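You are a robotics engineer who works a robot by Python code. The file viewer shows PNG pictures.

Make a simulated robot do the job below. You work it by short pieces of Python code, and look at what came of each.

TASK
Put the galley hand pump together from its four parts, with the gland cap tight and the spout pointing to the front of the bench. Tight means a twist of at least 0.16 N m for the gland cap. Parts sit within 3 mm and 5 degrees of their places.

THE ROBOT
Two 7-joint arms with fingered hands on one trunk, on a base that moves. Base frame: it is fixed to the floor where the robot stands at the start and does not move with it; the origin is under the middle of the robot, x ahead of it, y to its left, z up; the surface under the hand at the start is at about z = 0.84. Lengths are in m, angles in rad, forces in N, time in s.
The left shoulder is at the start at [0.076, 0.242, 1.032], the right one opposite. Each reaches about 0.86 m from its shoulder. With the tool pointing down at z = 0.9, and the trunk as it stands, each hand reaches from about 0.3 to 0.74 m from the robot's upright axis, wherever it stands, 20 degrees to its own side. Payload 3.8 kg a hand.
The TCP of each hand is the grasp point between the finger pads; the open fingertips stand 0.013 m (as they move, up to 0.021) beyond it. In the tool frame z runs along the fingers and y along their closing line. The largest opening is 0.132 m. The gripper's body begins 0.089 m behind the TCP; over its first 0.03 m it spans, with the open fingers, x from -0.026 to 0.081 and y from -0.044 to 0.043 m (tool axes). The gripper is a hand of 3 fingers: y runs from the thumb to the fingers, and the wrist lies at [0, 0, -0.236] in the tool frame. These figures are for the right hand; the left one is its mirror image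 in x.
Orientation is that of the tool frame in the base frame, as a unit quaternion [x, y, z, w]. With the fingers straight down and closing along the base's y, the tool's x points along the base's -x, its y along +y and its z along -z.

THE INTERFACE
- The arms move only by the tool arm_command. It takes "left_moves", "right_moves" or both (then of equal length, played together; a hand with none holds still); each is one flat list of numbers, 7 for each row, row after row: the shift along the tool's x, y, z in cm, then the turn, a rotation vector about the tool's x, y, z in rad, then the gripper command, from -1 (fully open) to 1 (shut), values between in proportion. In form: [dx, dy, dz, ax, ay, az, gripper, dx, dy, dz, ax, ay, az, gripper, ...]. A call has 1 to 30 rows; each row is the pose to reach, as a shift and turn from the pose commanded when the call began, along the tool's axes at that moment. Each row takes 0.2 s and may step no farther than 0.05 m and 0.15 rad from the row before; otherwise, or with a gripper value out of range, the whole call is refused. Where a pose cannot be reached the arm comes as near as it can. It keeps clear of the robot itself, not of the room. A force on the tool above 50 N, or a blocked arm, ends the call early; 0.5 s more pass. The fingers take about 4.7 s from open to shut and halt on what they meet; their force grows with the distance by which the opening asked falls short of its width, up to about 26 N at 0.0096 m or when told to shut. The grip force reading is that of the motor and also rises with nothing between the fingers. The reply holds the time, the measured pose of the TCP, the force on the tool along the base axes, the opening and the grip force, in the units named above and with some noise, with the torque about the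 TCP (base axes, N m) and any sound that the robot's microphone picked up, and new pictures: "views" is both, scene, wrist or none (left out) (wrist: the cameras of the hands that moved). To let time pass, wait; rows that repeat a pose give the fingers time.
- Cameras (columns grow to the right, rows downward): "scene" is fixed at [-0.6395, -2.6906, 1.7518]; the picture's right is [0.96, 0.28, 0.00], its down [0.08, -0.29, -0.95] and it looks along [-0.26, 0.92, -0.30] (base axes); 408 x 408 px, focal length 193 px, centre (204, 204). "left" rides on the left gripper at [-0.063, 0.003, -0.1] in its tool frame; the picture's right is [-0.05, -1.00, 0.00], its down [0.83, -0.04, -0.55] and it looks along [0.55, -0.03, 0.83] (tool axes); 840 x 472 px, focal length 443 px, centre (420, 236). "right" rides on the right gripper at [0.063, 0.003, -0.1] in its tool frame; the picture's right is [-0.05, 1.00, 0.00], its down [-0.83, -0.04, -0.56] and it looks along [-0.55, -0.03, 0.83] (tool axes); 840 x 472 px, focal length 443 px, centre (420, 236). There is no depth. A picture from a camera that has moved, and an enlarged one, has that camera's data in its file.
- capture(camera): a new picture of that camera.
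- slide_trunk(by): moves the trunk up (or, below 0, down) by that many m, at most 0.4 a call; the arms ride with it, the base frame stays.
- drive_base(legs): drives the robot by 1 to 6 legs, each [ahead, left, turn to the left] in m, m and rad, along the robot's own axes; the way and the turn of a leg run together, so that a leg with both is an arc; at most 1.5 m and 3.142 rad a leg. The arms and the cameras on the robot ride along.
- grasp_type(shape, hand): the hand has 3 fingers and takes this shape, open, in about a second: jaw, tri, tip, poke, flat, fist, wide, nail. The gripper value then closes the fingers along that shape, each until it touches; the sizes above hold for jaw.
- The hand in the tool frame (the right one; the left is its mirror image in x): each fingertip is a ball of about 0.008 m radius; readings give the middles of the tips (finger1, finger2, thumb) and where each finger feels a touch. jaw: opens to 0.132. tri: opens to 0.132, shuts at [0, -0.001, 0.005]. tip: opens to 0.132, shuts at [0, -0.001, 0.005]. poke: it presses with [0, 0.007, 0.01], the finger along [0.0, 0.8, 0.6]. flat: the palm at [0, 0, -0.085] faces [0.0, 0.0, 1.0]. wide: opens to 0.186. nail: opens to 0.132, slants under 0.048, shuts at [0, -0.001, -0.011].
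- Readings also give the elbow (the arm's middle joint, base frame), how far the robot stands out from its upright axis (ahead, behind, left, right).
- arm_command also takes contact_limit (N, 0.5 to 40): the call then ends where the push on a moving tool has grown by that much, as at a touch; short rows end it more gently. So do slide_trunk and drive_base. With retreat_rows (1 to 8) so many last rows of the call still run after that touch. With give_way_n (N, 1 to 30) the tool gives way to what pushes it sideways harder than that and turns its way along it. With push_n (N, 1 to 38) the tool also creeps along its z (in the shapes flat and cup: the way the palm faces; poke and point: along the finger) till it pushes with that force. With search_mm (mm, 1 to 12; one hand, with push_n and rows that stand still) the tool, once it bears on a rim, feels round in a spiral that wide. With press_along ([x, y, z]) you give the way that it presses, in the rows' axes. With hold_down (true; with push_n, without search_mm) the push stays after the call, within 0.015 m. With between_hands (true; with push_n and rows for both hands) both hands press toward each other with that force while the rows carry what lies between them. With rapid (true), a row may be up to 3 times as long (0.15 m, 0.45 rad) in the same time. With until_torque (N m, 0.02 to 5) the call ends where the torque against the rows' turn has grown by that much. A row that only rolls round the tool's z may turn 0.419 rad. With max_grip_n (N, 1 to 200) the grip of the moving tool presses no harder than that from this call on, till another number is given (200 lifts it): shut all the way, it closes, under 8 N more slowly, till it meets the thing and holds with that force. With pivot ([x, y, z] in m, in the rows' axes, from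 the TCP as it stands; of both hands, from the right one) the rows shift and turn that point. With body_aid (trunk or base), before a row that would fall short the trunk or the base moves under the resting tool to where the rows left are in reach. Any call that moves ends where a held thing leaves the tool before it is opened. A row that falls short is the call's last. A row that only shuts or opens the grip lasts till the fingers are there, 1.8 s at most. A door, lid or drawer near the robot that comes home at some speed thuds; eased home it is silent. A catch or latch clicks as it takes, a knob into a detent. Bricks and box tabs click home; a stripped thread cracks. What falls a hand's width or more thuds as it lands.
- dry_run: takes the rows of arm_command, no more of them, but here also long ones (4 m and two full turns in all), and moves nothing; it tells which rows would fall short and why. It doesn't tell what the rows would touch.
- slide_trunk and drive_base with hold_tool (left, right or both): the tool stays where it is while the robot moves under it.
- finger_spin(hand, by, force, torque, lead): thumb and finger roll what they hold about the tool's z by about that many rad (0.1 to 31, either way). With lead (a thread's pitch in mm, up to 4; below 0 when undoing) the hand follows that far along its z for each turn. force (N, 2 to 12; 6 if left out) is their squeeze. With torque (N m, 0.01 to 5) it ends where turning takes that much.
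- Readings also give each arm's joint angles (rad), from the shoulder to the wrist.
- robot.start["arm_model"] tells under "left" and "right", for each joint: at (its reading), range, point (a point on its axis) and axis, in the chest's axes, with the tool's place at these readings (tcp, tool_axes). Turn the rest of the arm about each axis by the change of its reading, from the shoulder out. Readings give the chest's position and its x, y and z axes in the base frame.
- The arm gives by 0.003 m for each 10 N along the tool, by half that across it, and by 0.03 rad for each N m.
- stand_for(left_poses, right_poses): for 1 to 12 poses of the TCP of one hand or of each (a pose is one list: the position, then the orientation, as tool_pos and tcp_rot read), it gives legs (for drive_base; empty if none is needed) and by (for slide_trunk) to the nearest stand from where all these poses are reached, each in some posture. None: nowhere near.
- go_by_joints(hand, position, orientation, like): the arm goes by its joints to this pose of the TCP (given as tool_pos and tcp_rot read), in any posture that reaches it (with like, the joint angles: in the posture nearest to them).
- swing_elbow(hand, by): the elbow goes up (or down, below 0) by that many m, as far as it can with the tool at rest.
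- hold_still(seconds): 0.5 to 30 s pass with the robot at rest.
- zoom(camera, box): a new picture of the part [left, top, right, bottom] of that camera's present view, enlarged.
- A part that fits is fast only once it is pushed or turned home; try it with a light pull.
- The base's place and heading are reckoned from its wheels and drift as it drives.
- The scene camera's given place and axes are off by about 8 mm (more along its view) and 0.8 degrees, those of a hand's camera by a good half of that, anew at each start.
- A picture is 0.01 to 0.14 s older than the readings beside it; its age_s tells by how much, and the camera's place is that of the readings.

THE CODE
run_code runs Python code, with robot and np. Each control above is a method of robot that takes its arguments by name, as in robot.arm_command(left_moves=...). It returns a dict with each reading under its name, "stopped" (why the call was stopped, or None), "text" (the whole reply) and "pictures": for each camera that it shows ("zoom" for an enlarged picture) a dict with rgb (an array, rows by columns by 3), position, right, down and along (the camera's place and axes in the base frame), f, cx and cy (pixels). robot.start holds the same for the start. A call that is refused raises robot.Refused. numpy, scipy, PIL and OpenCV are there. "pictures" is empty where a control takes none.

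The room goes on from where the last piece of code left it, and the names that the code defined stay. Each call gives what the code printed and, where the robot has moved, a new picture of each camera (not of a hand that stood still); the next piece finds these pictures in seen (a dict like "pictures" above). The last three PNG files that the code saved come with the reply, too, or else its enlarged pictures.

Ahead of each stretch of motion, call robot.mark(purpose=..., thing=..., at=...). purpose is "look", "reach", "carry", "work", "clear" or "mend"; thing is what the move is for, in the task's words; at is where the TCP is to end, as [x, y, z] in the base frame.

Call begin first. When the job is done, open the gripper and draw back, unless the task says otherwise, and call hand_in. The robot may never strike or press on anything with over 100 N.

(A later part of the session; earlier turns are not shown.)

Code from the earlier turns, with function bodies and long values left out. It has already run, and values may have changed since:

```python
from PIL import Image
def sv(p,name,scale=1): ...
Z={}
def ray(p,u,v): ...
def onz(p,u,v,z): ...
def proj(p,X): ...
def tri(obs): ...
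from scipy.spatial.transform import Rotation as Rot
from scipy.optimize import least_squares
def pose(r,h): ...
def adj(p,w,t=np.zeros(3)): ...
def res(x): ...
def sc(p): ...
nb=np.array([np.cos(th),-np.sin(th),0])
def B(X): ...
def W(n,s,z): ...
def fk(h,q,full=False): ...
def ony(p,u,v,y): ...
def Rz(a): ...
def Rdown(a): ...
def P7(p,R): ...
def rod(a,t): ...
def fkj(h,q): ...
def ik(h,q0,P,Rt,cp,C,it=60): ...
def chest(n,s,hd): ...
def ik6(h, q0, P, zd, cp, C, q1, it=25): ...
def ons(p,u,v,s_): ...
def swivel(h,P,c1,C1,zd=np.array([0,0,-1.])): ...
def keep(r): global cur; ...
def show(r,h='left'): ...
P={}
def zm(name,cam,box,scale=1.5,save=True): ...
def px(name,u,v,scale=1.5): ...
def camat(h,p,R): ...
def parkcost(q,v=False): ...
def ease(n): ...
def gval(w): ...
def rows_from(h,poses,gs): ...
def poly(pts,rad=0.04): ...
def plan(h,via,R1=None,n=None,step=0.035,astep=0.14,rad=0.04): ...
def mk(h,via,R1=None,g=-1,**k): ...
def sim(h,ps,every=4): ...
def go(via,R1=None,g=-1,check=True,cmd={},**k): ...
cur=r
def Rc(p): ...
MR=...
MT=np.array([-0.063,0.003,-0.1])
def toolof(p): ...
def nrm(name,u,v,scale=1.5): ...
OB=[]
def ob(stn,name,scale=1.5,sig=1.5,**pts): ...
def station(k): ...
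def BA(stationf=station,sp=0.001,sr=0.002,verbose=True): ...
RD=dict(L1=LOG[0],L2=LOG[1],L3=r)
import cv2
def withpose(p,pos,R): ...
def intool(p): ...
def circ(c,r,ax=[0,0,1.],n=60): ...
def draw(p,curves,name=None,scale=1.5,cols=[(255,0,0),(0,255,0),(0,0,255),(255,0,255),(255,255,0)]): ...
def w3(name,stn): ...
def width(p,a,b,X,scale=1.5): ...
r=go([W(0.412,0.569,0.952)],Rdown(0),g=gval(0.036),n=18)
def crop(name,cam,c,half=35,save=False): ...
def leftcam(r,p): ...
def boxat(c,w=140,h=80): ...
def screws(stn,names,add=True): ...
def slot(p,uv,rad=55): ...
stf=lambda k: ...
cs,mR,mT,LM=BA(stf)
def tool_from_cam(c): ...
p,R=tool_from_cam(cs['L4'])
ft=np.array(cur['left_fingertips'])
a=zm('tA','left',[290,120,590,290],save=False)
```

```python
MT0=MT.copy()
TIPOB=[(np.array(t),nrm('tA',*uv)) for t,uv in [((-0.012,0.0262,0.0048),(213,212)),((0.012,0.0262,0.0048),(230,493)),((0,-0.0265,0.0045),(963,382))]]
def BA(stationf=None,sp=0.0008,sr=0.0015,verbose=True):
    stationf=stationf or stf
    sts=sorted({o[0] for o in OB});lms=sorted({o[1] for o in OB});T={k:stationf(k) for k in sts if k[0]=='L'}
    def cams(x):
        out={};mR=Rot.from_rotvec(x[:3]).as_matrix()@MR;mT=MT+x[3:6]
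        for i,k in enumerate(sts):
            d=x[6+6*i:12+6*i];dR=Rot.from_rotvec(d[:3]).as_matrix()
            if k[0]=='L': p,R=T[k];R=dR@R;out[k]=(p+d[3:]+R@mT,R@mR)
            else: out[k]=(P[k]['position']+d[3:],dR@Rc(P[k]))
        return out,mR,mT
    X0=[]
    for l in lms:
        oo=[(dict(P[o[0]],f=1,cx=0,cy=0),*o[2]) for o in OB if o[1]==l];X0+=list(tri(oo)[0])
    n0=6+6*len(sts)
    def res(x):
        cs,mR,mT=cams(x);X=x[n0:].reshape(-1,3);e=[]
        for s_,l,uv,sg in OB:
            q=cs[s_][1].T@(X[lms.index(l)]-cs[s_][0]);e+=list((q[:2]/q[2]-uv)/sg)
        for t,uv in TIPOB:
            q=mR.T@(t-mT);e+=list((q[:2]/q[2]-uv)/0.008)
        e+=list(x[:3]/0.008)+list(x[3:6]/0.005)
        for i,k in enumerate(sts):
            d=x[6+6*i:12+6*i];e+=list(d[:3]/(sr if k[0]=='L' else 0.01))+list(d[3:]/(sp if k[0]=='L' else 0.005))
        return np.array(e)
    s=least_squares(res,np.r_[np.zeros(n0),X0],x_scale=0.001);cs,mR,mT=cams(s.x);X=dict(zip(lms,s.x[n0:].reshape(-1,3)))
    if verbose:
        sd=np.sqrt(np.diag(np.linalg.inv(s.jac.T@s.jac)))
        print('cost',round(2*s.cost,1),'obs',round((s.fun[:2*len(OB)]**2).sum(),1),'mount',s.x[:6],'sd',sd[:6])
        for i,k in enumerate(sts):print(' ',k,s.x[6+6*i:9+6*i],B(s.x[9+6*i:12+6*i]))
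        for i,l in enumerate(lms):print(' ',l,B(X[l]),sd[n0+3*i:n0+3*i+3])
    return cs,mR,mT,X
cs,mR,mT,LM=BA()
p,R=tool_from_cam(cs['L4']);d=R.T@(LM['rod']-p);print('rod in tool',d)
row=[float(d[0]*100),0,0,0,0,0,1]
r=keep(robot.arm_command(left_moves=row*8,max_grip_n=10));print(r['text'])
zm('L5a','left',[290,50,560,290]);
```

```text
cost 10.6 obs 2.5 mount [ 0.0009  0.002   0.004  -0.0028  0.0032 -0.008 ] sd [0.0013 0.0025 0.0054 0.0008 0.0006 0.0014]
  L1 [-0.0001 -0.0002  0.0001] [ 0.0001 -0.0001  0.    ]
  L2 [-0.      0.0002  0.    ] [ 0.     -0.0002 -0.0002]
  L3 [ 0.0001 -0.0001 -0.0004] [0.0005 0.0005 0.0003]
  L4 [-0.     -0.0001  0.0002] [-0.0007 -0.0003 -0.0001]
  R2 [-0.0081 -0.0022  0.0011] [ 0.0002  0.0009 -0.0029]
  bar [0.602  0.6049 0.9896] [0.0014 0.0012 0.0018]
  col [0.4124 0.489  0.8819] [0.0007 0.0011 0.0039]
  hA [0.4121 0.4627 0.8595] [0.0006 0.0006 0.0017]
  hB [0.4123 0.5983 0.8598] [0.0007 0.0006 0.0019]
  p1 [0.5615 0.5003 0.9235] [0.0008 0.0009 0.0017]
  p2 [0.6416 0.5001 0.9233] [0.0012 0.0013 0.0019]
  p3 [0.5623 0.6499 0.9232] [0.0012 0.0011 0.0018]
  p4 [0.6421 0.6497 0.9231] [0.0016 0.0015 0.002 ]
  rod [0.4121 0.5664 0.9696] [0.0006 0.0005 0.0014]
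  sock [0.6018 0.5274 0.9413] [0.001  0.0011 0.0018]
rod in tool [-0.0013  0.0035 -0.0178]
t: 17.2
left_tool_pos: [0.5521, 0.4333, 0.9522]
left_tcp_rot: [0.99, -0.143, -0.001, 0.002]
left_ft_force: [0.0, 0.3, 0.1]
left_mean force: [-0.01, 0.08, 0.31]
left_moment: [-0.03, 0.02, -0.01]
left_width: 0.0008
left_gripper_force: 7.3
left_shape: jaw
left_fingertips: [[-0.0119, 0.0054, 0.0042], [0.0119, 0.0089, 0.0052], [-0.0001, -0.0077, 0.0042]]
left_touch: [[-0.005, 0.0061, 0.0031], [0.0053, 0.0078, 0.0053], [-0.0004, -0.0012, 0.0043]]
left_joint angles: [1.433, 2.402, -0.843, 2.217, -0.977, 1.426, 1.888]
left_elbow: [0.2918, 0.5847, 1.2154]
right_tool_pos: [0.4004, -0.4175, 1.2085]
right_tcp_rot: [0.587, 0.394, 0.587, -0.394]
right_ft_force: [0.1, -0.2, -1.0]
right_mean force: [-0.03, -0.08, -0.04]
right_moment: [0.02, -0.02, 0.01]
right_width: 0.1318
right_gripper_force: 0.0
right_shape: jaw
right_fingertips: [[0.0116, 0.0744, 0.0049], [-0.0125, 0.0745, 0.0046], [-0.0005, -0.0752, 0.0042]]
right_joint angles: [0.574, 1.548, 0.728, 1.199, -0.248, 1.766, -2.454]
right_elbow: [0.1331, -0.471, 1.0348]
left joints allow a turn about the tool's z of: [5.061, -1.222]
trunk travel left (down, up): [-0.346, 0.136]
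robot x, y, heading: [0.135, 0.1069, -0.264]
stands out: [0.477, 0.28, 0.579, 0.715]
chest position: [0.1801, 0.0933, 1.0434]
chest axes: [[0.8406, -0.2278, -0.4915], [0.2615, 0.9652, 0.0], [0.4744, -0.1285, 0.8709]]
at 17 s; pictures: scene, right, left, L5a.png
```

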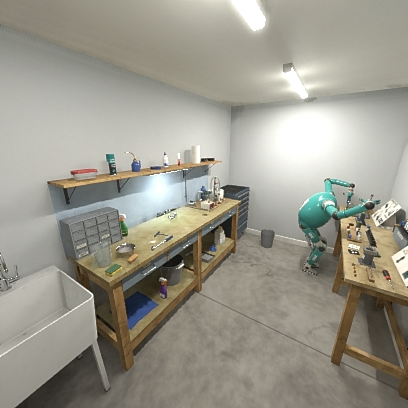

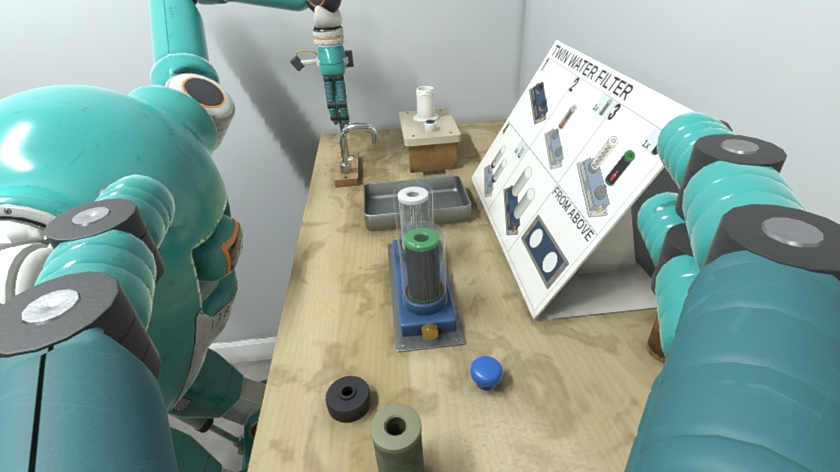

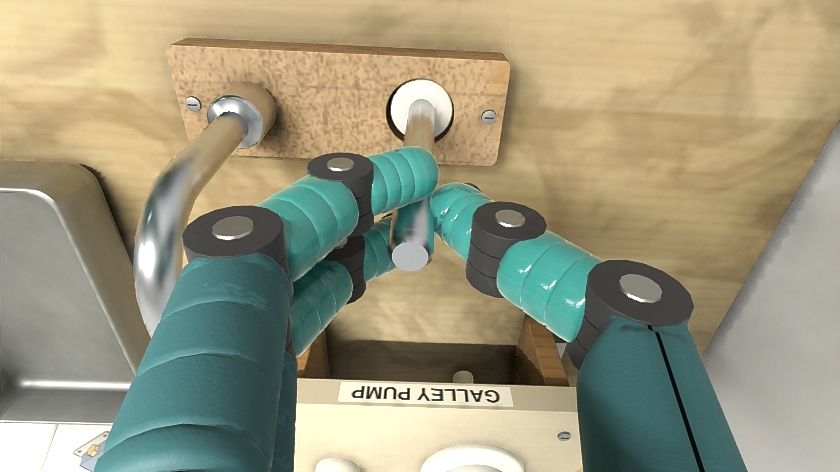

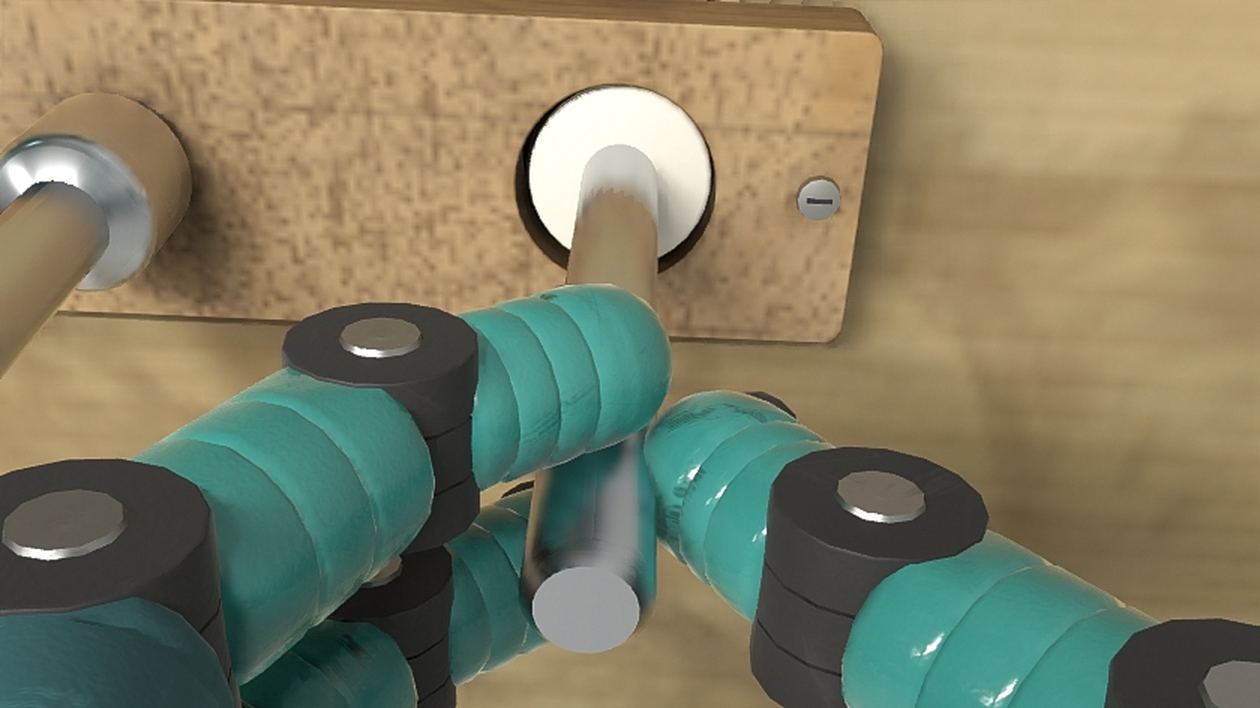

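```python
robot.mark(purpose='carry',thing='plunger of the hand pump',at=[float(a) for a in W(0.602,0.608,1.03)])
def rel(rows,**k):
    r=keep(robot.arm_command(left_moves=[float(a) for a in np.ravel(rows)],**k));show(r)
    print({k:r.get(k) for k in ['left_mean force','left_fingertips','left_touch']},[l for l in r['text'].split('\n') if not l.startswith(('left_','right_','t:','trunk','robot','stands','chest'))]);return r
r=rel([[0,0,-z,0,0,0,1] for z in (0.4,0.8,1.2)])
zm('L6a','left',[290,50,560,290]);zm('R6a','right',[280,100,420,190]);
```

```text
t 18.3 stopped None | B [0.4109 0.5692 0.9644] az -0.4 zdir [-0.0014 -0.0042 -1.    ] 
 F [-0.3, 0.5, -0.8] M [0.01, 0.01, 0.01] w 0.0 g 10.1 
 q [1.435, 2.403, -0.808, 2.194, -0.955, 1.463, 1.883] elbow [0.119 0.643 1.215]
{'left_mean force': None, 'left_fingertips': [[-0.0119, 0.0028, 0.0026], [0.0126, 0.0096, 0.0063], [0.0001, -0.0068, 0.0042]], 'left_touch': [[-0.0046, 0.0054, 0.0012], [0.0058, 0.0087, 0.0053], [0.0001, -0.0005, 0.0038]]} ["left joints allow a turn about the tool's z of: [5.061, -1.222]"]
at 18 s; pictures: scene, right, left, L6a.png, R6a.png
```

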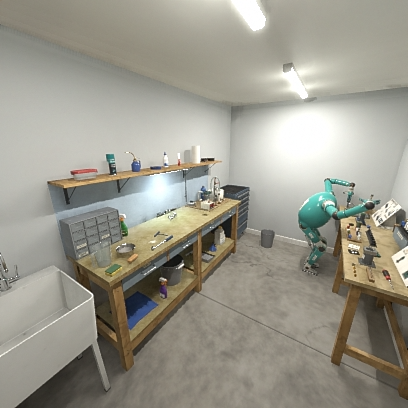

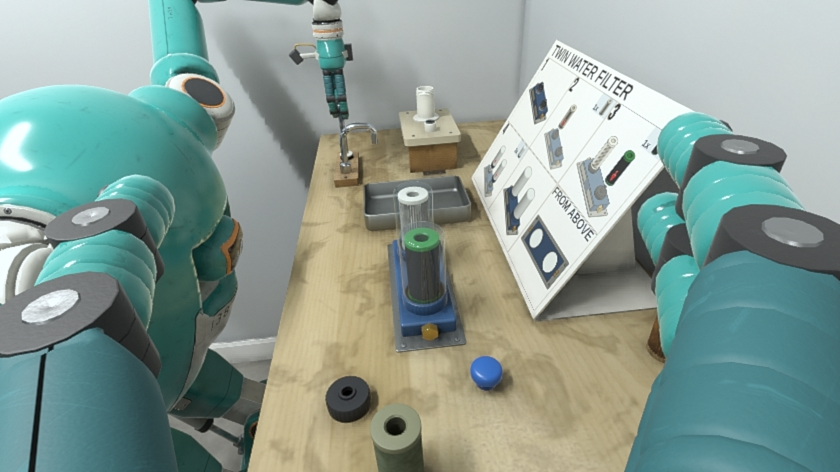

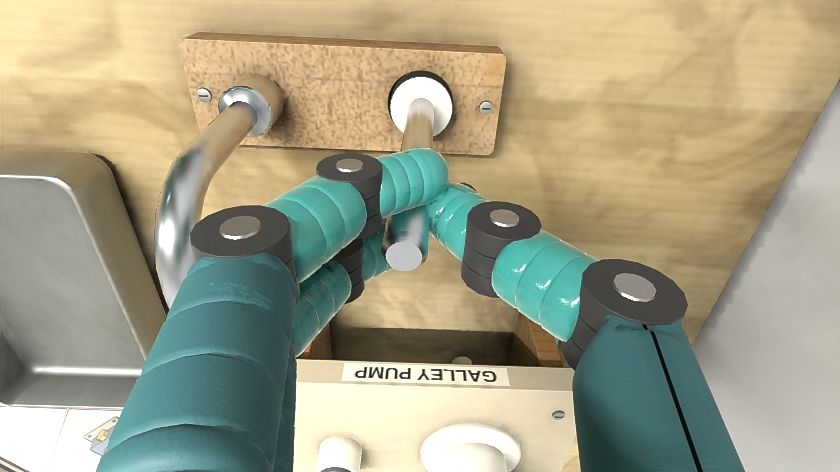

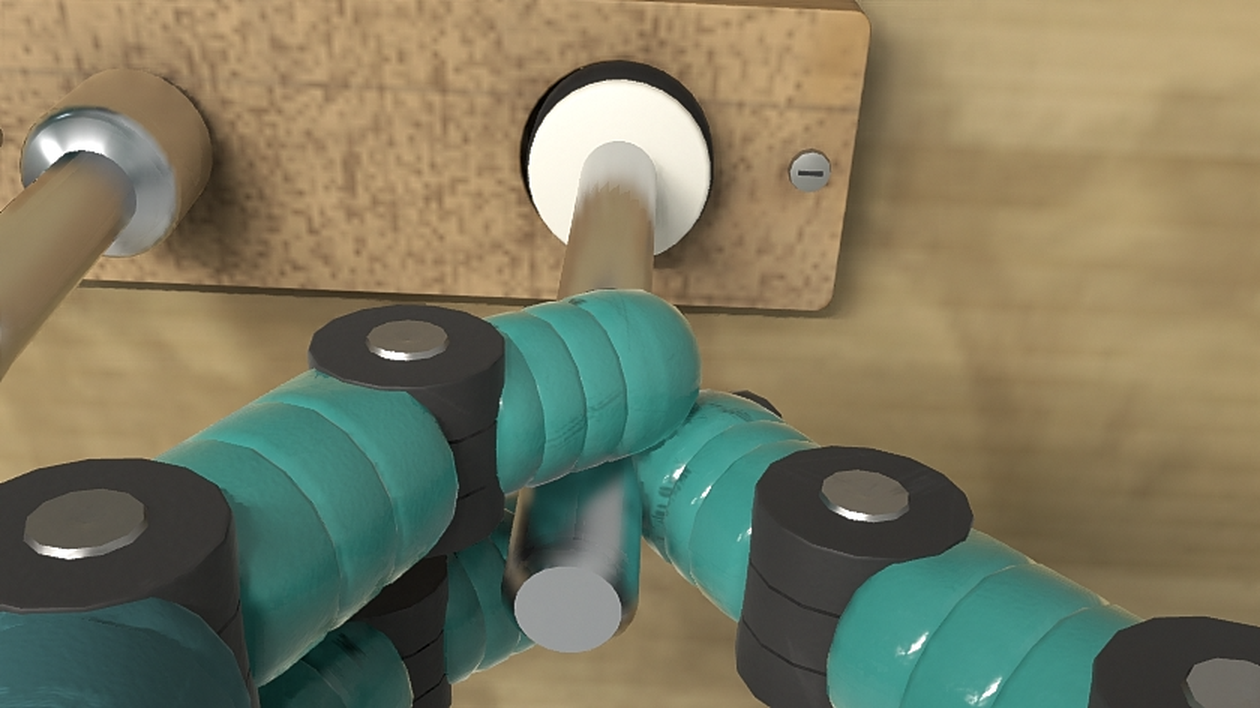

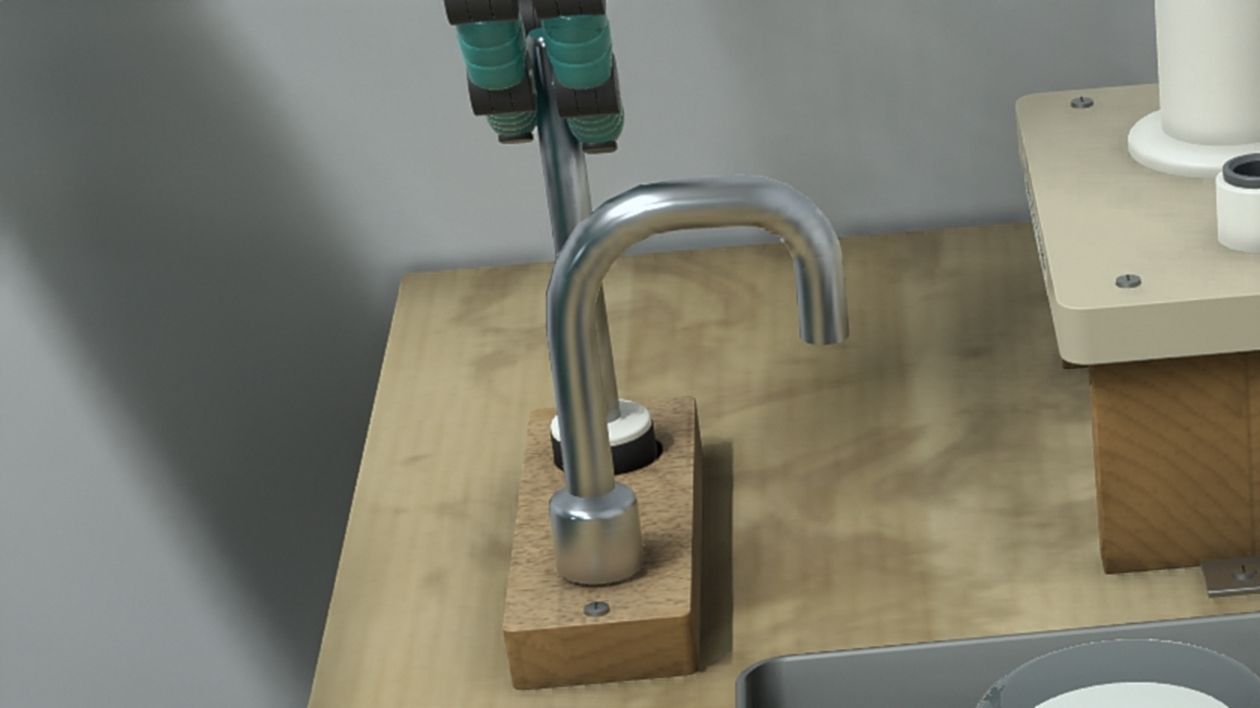

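```python
r=keep(robot.hold_still(seconds=1.5));show(r);print({k:r.get(k) for k in ['left_mean force','left_fingertips','left_touch']})
zm('L7a','left',[290,50,560,290]);
```

```text
t 19.8 stopped None | B [0.411  0.5692 0.9644] az -0.4 zdir [-0.0014 -0.0042 -1.    ] 
 F [-0.4, 0.1, -0.9] M [-0.03, 0.0, -0.01] w 0.0 g 10.2 
 q [1.435, 2.403, -0.81, 2.194, -0.956, 1.463, 1.883] elbow [0.121 0.641 1.217]
{'left_mean force': [0.3, -0.07, -0.56], 'left_fingertips': [[-0.0119, 0.0028, 0.0026], [0.012, 0.0103, 0.0049], [0.0001, -0.0068, 0.0042]], 'left_touch': [[-0.0051, 0.0045, 0.0004], [0.0063, 0.0084, 0.0051], [0.0001, -0.0003, 0.0039]]}
at 20 s; pictures: scene, right, L7a.png
```

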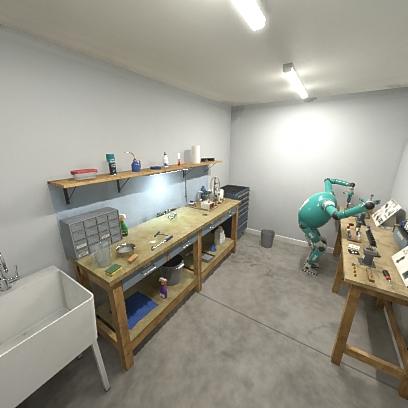

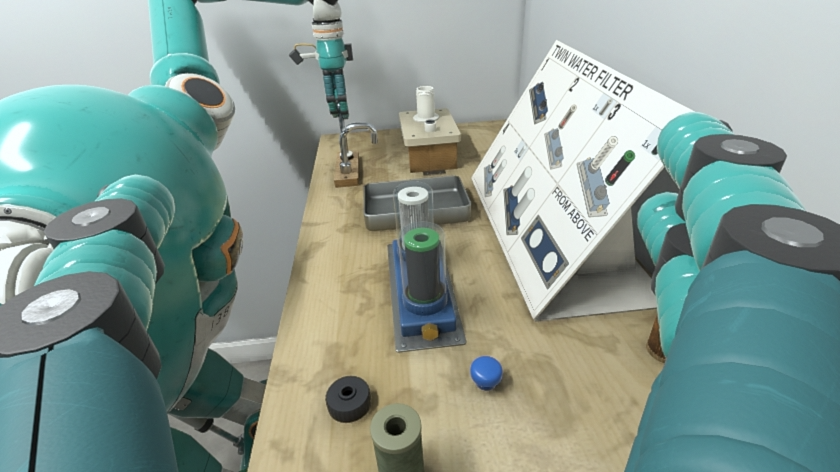

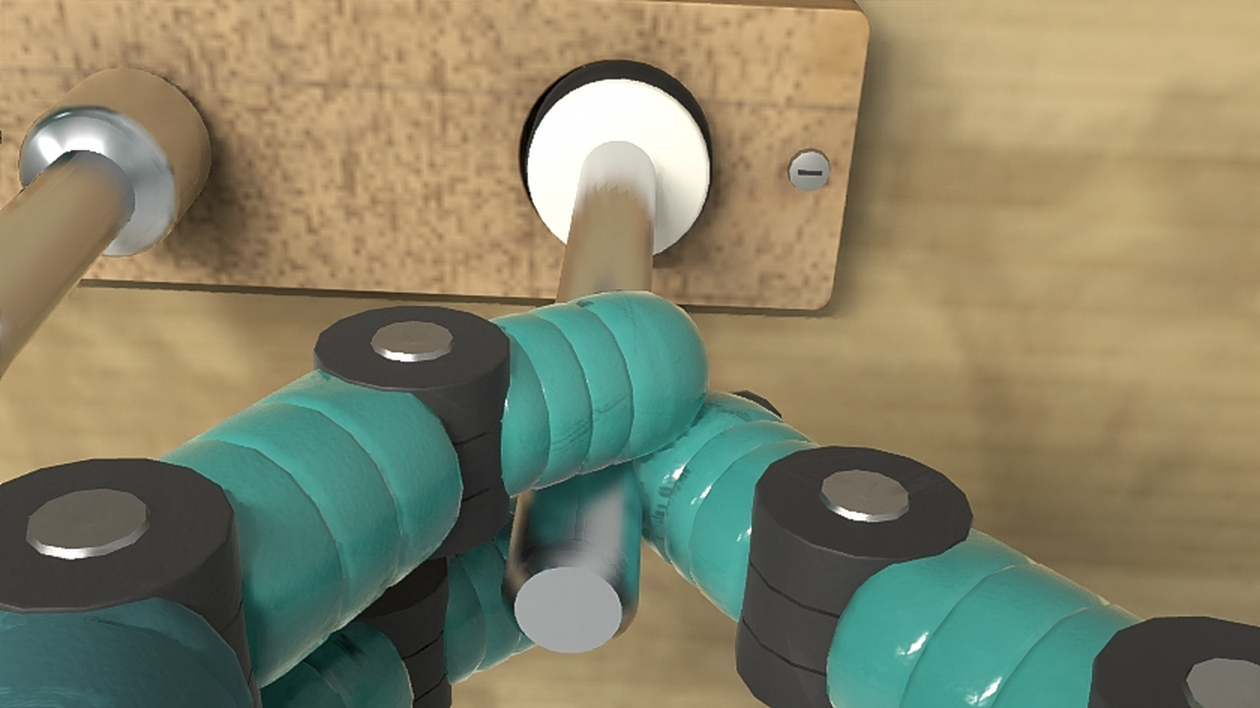

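```python
def ontz(p,u,v,z,scale=1.5): return onz(intool(p),u/scale,v/scale,z)
c4=withpose(P['L4a'],*cs['L4'])
for z in (0.853,0.855,0.857): print(z,B(onz(c4,551/1.5,345/1.5,z)),width(c4,(430,340),(672,346),W(.412,.566,z)))
top=ontz(P['L7a'],567,610,-0.0178);pis=ontz(P['L7a'],619,173,0.0968);print(top,pis)
ax=(pis-top)/np.linalg.norm(pis-top);bot=pis+ax*0.013;print(ax,bot)
def align(ax):  # tool-frame turn that brings ax onto the tool's z
    w=np.cross(ax,[0,0,1.]);return Rot.from_rotvec(w/np.linalg.norm(w)*np.arcsin(np.linalg.norm(w))).as_matrix()
R1=Rdown(0)@align(ax);p1=LM['bar']+[0,0,0.011]-R1@bot;print(B(p1),R1@ax)
p0,_=pose(cur,'left');via=[p0+[0,0,0.06],W(0.51,0.595,p1[2]+0.002),p1]
ps=plan('left',via,R1,step=0.025);sim('left',ps,2)
print(robot.dry_run(left_moves=rows_from('left',ps,[1]*len(ps)))['text'])
```

```text
0.853 [0.413  0.5664 0.853 ] 0.0288693350173182
0.855 [0.4124 0.5664 0.855 ] 0.028614909071448882
0.857 [0.4117 0.5663 0.857 ] 0.02836070485149387
[ 0.001   0.0071 -0.0178] [-0.0005  0.0024  0.0968]
[-0.0125 -0.0407  0.9991] [-0.0006  0.0019  0.1098]
[0.6013 0.6113 1.1102] [-0. -0. -1.]
0 [ 1.47  2.39 -0.81  2.18 -0.96  1.5   1.9 ] 0.0 elbow [0.12 0.64 1.21] wrist [0.41 0.57 1.21]
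2 [ 1.53  2.35 -0.73  2.1  -0.93  1.65  1.92] 0.0 elbow [0.13 0.65 1.2 ] wrist [0.41 0.57 1.24]
4 [ 1.46  2.22 -0.54  1.92 -0.94  1.81  1.94] 0.0 elbow [0.16 0.66 1.19] wrist [0.44 0.58 1.28]
6 [ 1.64  1.92 -0.48  1.73 -1.11  2.01  2.05] 0.0249 elbow [0.24 0.68 1.15] wrist [0.47 0.59 1.32]
8 [ 2.76  1.8  -1.62  1.54 -1.2   2.01  1.95] 0.0262 elbow [0.27 0.66 1.18] wrist [0.51 0.6  1.34]
10 [ 2.79  1.67 -1.75  1.33 -1.22  2.01  1.82] 0.0113 elbow [0.3  0.64 1.2 ] wrist [0.56 0.61 1.35]
12 [ 2.76  1.55 -1.82  1.13 -1.22  2.    1.71] 0.0 elbow [0.33 0.62 1.21] wrist [0.59 0.62 1.35]
13 [ 2.76  1.53 -1.83  1.1  -1.22  1.99  1.69] 0.0 elbow [0.33 0.62 1.21] wrist [0.6  0.62 1.35]
every row is in reach
left fingertips at the last pose, as now bent (base frame): [[0.734, 0.422, 1.108], [0.755, 0.409, 1.107], [0.748, 0.429, 1.107]]
at 20 s; pictures: scene
```

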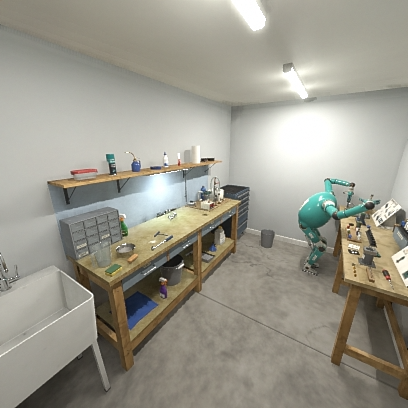

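```python
via=[p0+[0,0,0.04],W(0.535,0.60,p1[2]+0.002),p1]
r=go(via,R1,g=1,step=0.022);print({k:r.get(k) for k in ['left_fingertips','left_touch','chest position']})
zm('L8a','left',[290,50,560,290]);zm('R8a','right',[355,30,495,125]);
```

```text
t 23.1 stopped None | B [0.6005 0.6114 1.1106] az 0.1 zdir [ 0.0149 -0.0342 -0.9993] 
 F [0.3, 0.5, 0.2] M [0.03, -0.03, -0.02] w 0.0 g 3.1 
 q [-0.012, 2.536, 0.382, 0.887, -0.682, 1.792, 1.438] elbow [0.32  0.56  1.259]
{'left_fingertips': [[-0.0124, 0.0041, 0.0034], [0.0118, 0.0049, 0.0039], [-0.0005, -0.0052, 0.0032]], 'left_touch': None, 'chest position': [0.18, 0.0933, 1.044]}
at 23 s; pictures: scene, right, left, L8a.png, R8a.png
```

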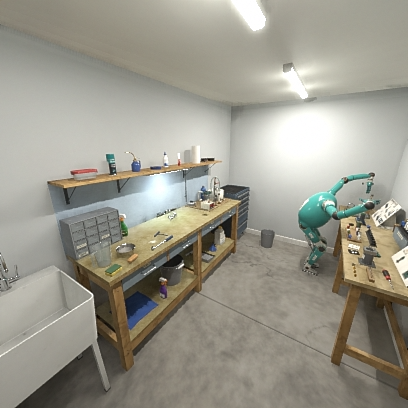

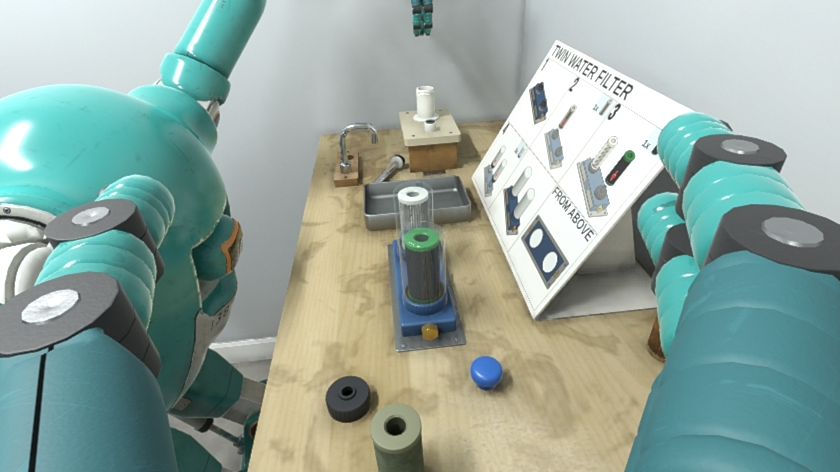

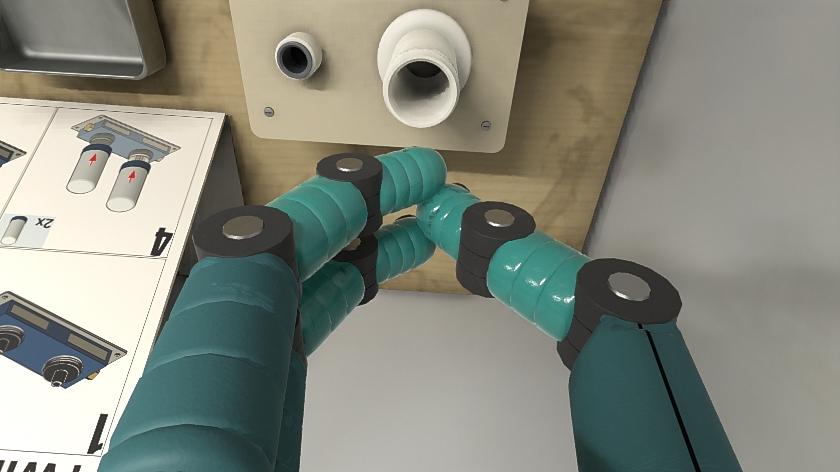

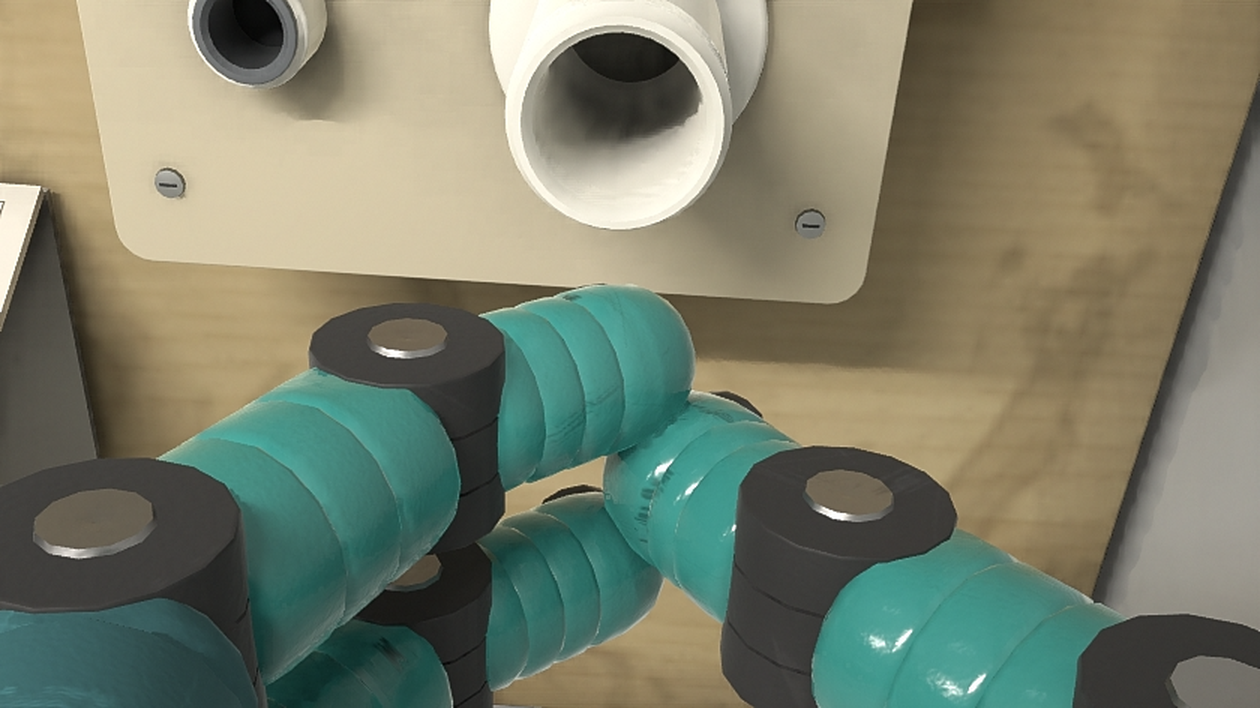

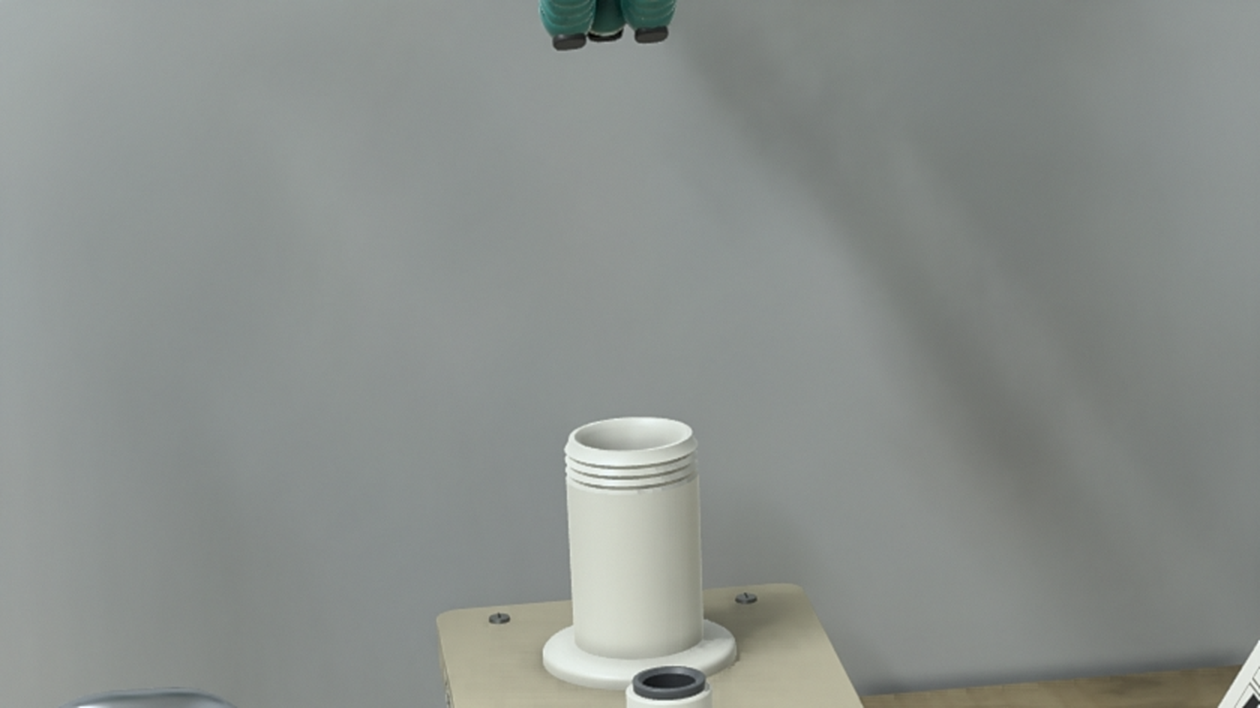

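```python
print(cur['text'])
P['L8']=seen['left'];RD['L8']=cur
zm('R8b','right',[325,125,465,205]);zm('L8b','left',[270,0,520,140]);
screws('L8',['p2','p4'])
r=robot.zoom(camera='scene',box=[338,196,368,226]); Z['h']=r['pictures']['zoom']; sv(Z['h'],'zh.png',2)
sv(P['L8b'],'L8b.png',1.5);sv(P['R8b'],'R8b.png',1.5)
```

```text
t: 23.1
left_tool_pos: [0.746, 0.4217, 1.1106]
left_tcp_rot: [0.99, -0.139, 0.005, 0.018]
left_ft_force: [0.3, 0.5, 0.2]
left_moment: [0.03, -0.03, -0.02]
left_width: 0.0
left_gripper_force: 3.1
left_shape: jaw
left_fingertips: [[-0.0124, 0.0041, 0.0034], [0.0118, 0.0049, 0.0039], [-0.0005, -0.0052, 0.0032]]
left_joint angles: [-0.012, 2.536, 0.382, 0.887, -0.682, 1.792, 1.438]
left_elbow: [0.4622, 0.4502, 1.2586]
right_tool_pos: [0.4004, -0.4174, 1.2086]
right_tcp_rot: [0.587, 0.393, 0.588, -0.394]
right_ft_force: [0.4, -0.5, -0.3]
right_moment: [-0.01, 0.02, 0.01]
right_width: 0.1318
right_gripper_force: 0.1
right_shape: jaw
right_fingertips: [[0.0116, 0.0744, 0.0049], [-0.0125, 0.0745, 0.0046], [-0.0005, -0.0752, 0.0042]]
right_joint angles: [0.572, 1.546, 0.728, 1.201, -0.25, 1.766, -2.454]
right_elbow: [0.1331, -0.471, 1.0348]
left joints allow a turn about the tool's z of: [4.538, -1.571]
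trunk travel left (down, up): [-0.346, 0.136]
robot x, y, heading: [0.135, 0.1069, -0.264]
stands out: [0.545, 0.28, 0.519, 0.715]
chest position: [0.18, 0.0933, 1.044]
chest axes: [[0.841, -0.2279, -0.4908], [0.2615, 0.9652, 0.0], [0.4737, -0.1283, 0.8713]]
heard: thud
p2 [422. 237.] [416.9 240.9] 244
p4 [425. 238.] [422.  240.1] 253
at 23 s; pictures: zh.png, L8b.png, R8b.png
```

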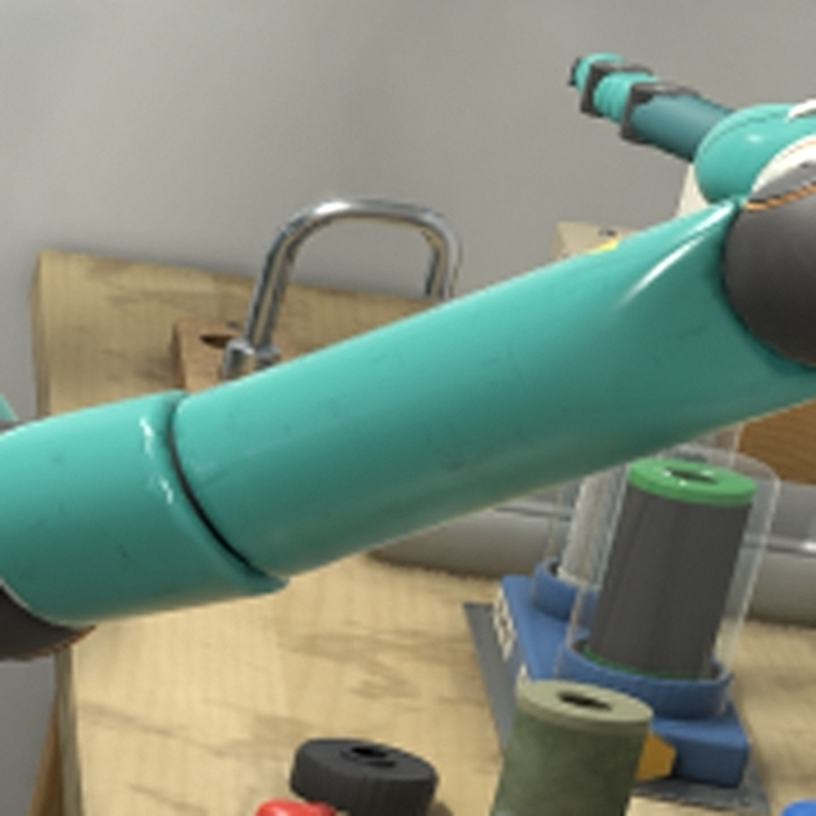

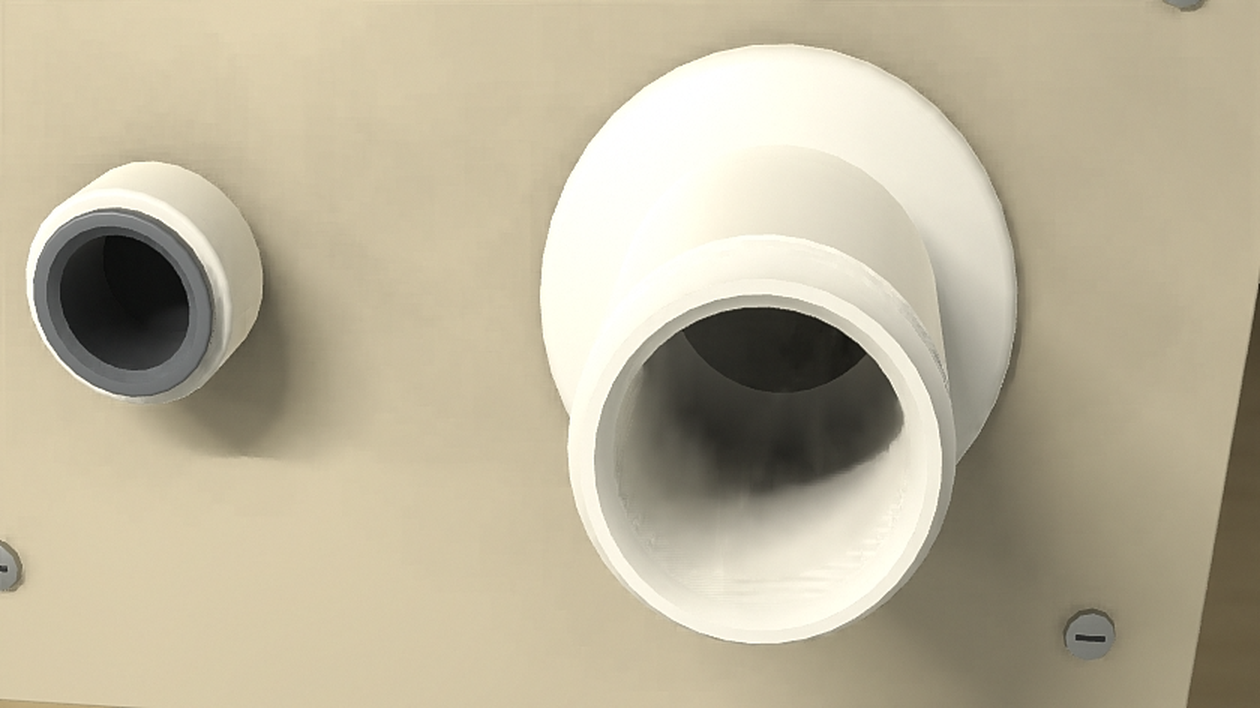

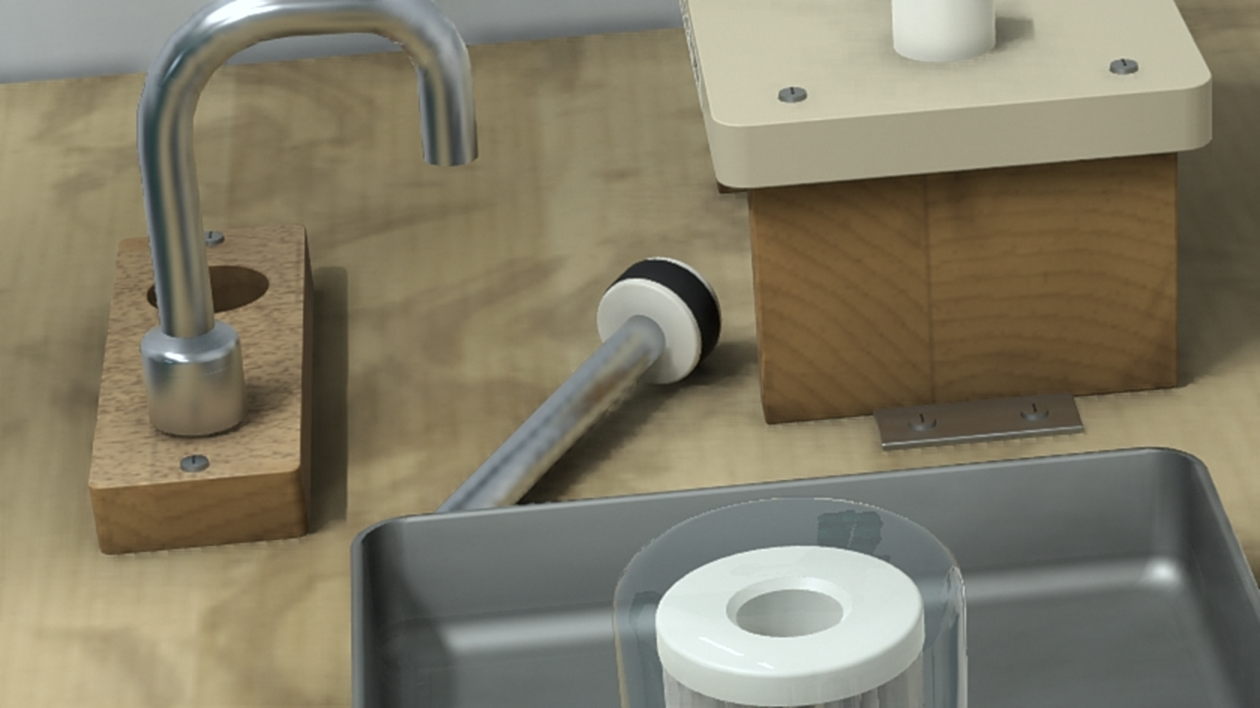

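```python
ob('L8','L8b',sig=3,bar=(761,461),sock=(121,305))
P['R8']=P['R8b'];ob('R8','R8b',sig=2,p1=(792,92),p2=(1124,64),hA=(194,461),hB=(211,235))
ob('L2','L2c',sig=1e3,hA=(0,0)) if False else None
cs,mR,mT,LM=BA()
c8=w3('R8b','R8')
pc=onz(c8,648/1.5,331/1.5,0.854);pe=onz(c8,478/1.5,508/1.5,0.847);print('piston',B(pc),'rod',B(pe),np.degrees(np.arctan2(*(B(pc-pe)[1::-1]))))
cl=w3('L8b','L8');o,d=ray(cl,780/1.5,392/1.5);t=(0.6020+0.0155-o@nb)/(d@nb);print('barrel floor',B(o+d*t))
def onx(p,u,v,x):
    o,d=ray(intool(p),u,v);return o+d*(x-o[0])/d[0]
for nm,k,pts in [('w36','L4',[(158,236,-.024),(266,163,-.022),(709,304,-.013),(575,222,-.012)]),('w0','L8',[(242,226,-.024),(349,164,-.022),(629,286,-.013),(499,217,-.012)]),('w132','L3',[(88,250,-.024),(125,168,-.022),(745,315,-.013),(719,231,-.012)])]:
    print(nm,[onx(P[k],*a) for a in pts])
# spout
c3=w3('L3c','L3');c2=w3('L2b','L2');cr=w3('R2a','R2')
print('spout tip',B(tri([(c2,973/1.5,462/1.5),(cr,497/1.5,406/1.5)])[0]),'now',ons(c8,450/1.5,158/1.5,0.489),'top',ons(cr,420/1.5,275/1.5,0.489),ons(cr,420/1.5,318/1.5,0.489))
c1_=withpose(P['L1'],*cs['L1']);print('tray',[B(onz(c1_,u,v,0.875)) for u,v in [(548,83),(700,92)]],[B(onz(withpose(P['L2'],*cs['L2']),u,v,0.875)) for u,v in [(396,207),(598,245),(375,308)]])
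```

```text
cost 16.4 obs 6.7 mount [ 0.0011  0.0019  0.0059 -0.0027  0.003  -0.0081] sd [0.0013 0.0023 0.0034 0.0008 0.0005 0.0013]
  L1 [-0.0001 -0.0002  0.    ] [ 0.0001 -0.0001  0.0001]
  L2 [-0.      0.      0.0001] [ 0.     -0.0002 -0.0001]
  L3 [-0.0002 -0.0003 -0.0003] [0.0005 0.0005 0.0005]
  L4 [-0.0002 -0.0002  0.0004] [-0.0007 -0.0003 -0.    ]
  L8 [ 0.0004  0.0003 -0.0004] [ 0.0001  0.0001 -0.0003]
  R2 [-0.0081 -0.0027  0.001 ] [-0.0001  0.0004 -0.0028]
  R8 [-0.0077 -0.0008  0.0013] [ 0.0008  0.0002 -0.0028]
  bar [0.6013 0.6046 0.9902] [0.0008 0.0007 0.0017]
  col [0.4125 0.4889 0.8815] [0.0006 0.0011 0.0037]
  hA [0.4119 0.4627 0.8596] [0.0005 0.0006 0.0016]
  hB [0.4125 0.5983 0.8598] [0.0005 0.0005 0.0017]
  p1 [0.5616 0.5001 0.9236] [0.0006 0.0006 0.0016]
  p2 [0.6417 0.4997 0.9234] [0.0008 0.0008 0.0017]
  p3 [0.5624 0.6496 0.9235] [0.0009 0.0007 0.0017]
  p4 [0.6424 0.6494 0.9233] [0.0009 0.0008 0.0018]
  rod [0.4122 0.5664 0.9698] [0.0005 0.0005 0.0014]
  sock [0.6017 0.527  0.9417] [0.0007 0.0007 0.0017]
piston [0.5237 0.5254 0.854 ] rod [0.4775 0.4497 0.847 ] 58.640560154935486
barrel floor [0.6175 0.6052 0.9035]
w36 [array([-0.024 ,  0.0465, -0.0485]), array([-0.022 ,  0.0391, -0.0151]), array([-0.013 , -0.0492, -0.0478]), array([-0.012 , -0.0332, -0.0191])]
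w0 [array([-0.024 ,  0.0343, -0.0446]), array([-0.022 ,  0.0204, -0.0138]), array([-0.013 , -0.0361, -0.0435]), array([-0.012 , -0.0152, -0.0182])]
w132 [array([-0.024 ,  0.0549, -0.053 ]), array([-0.022 ,  0.0676, -0.0206]), array([-0.013 , -0.0543, -0.0504]), array([-0.012 , -0.0671, -0.0206])]
spout tip [0.4796 0.4884 0.9194] now [0.4794 0.489  0.9189] top [0.46   0.489  0.9645] [0.4583 0.489  0.9506]
tray [array([0.4513, 0.3909, 0.875 ]), array([0.4519, 0.2726, 0.875 ])] [array([0.4506, 0.3924, 0.875 ]), array([0.6381, 0.3925, 0.875 ]), array([0.452 , 0.2726, 0.875 ])]
at 23 s; pictures: none, as the robot has not moved
```

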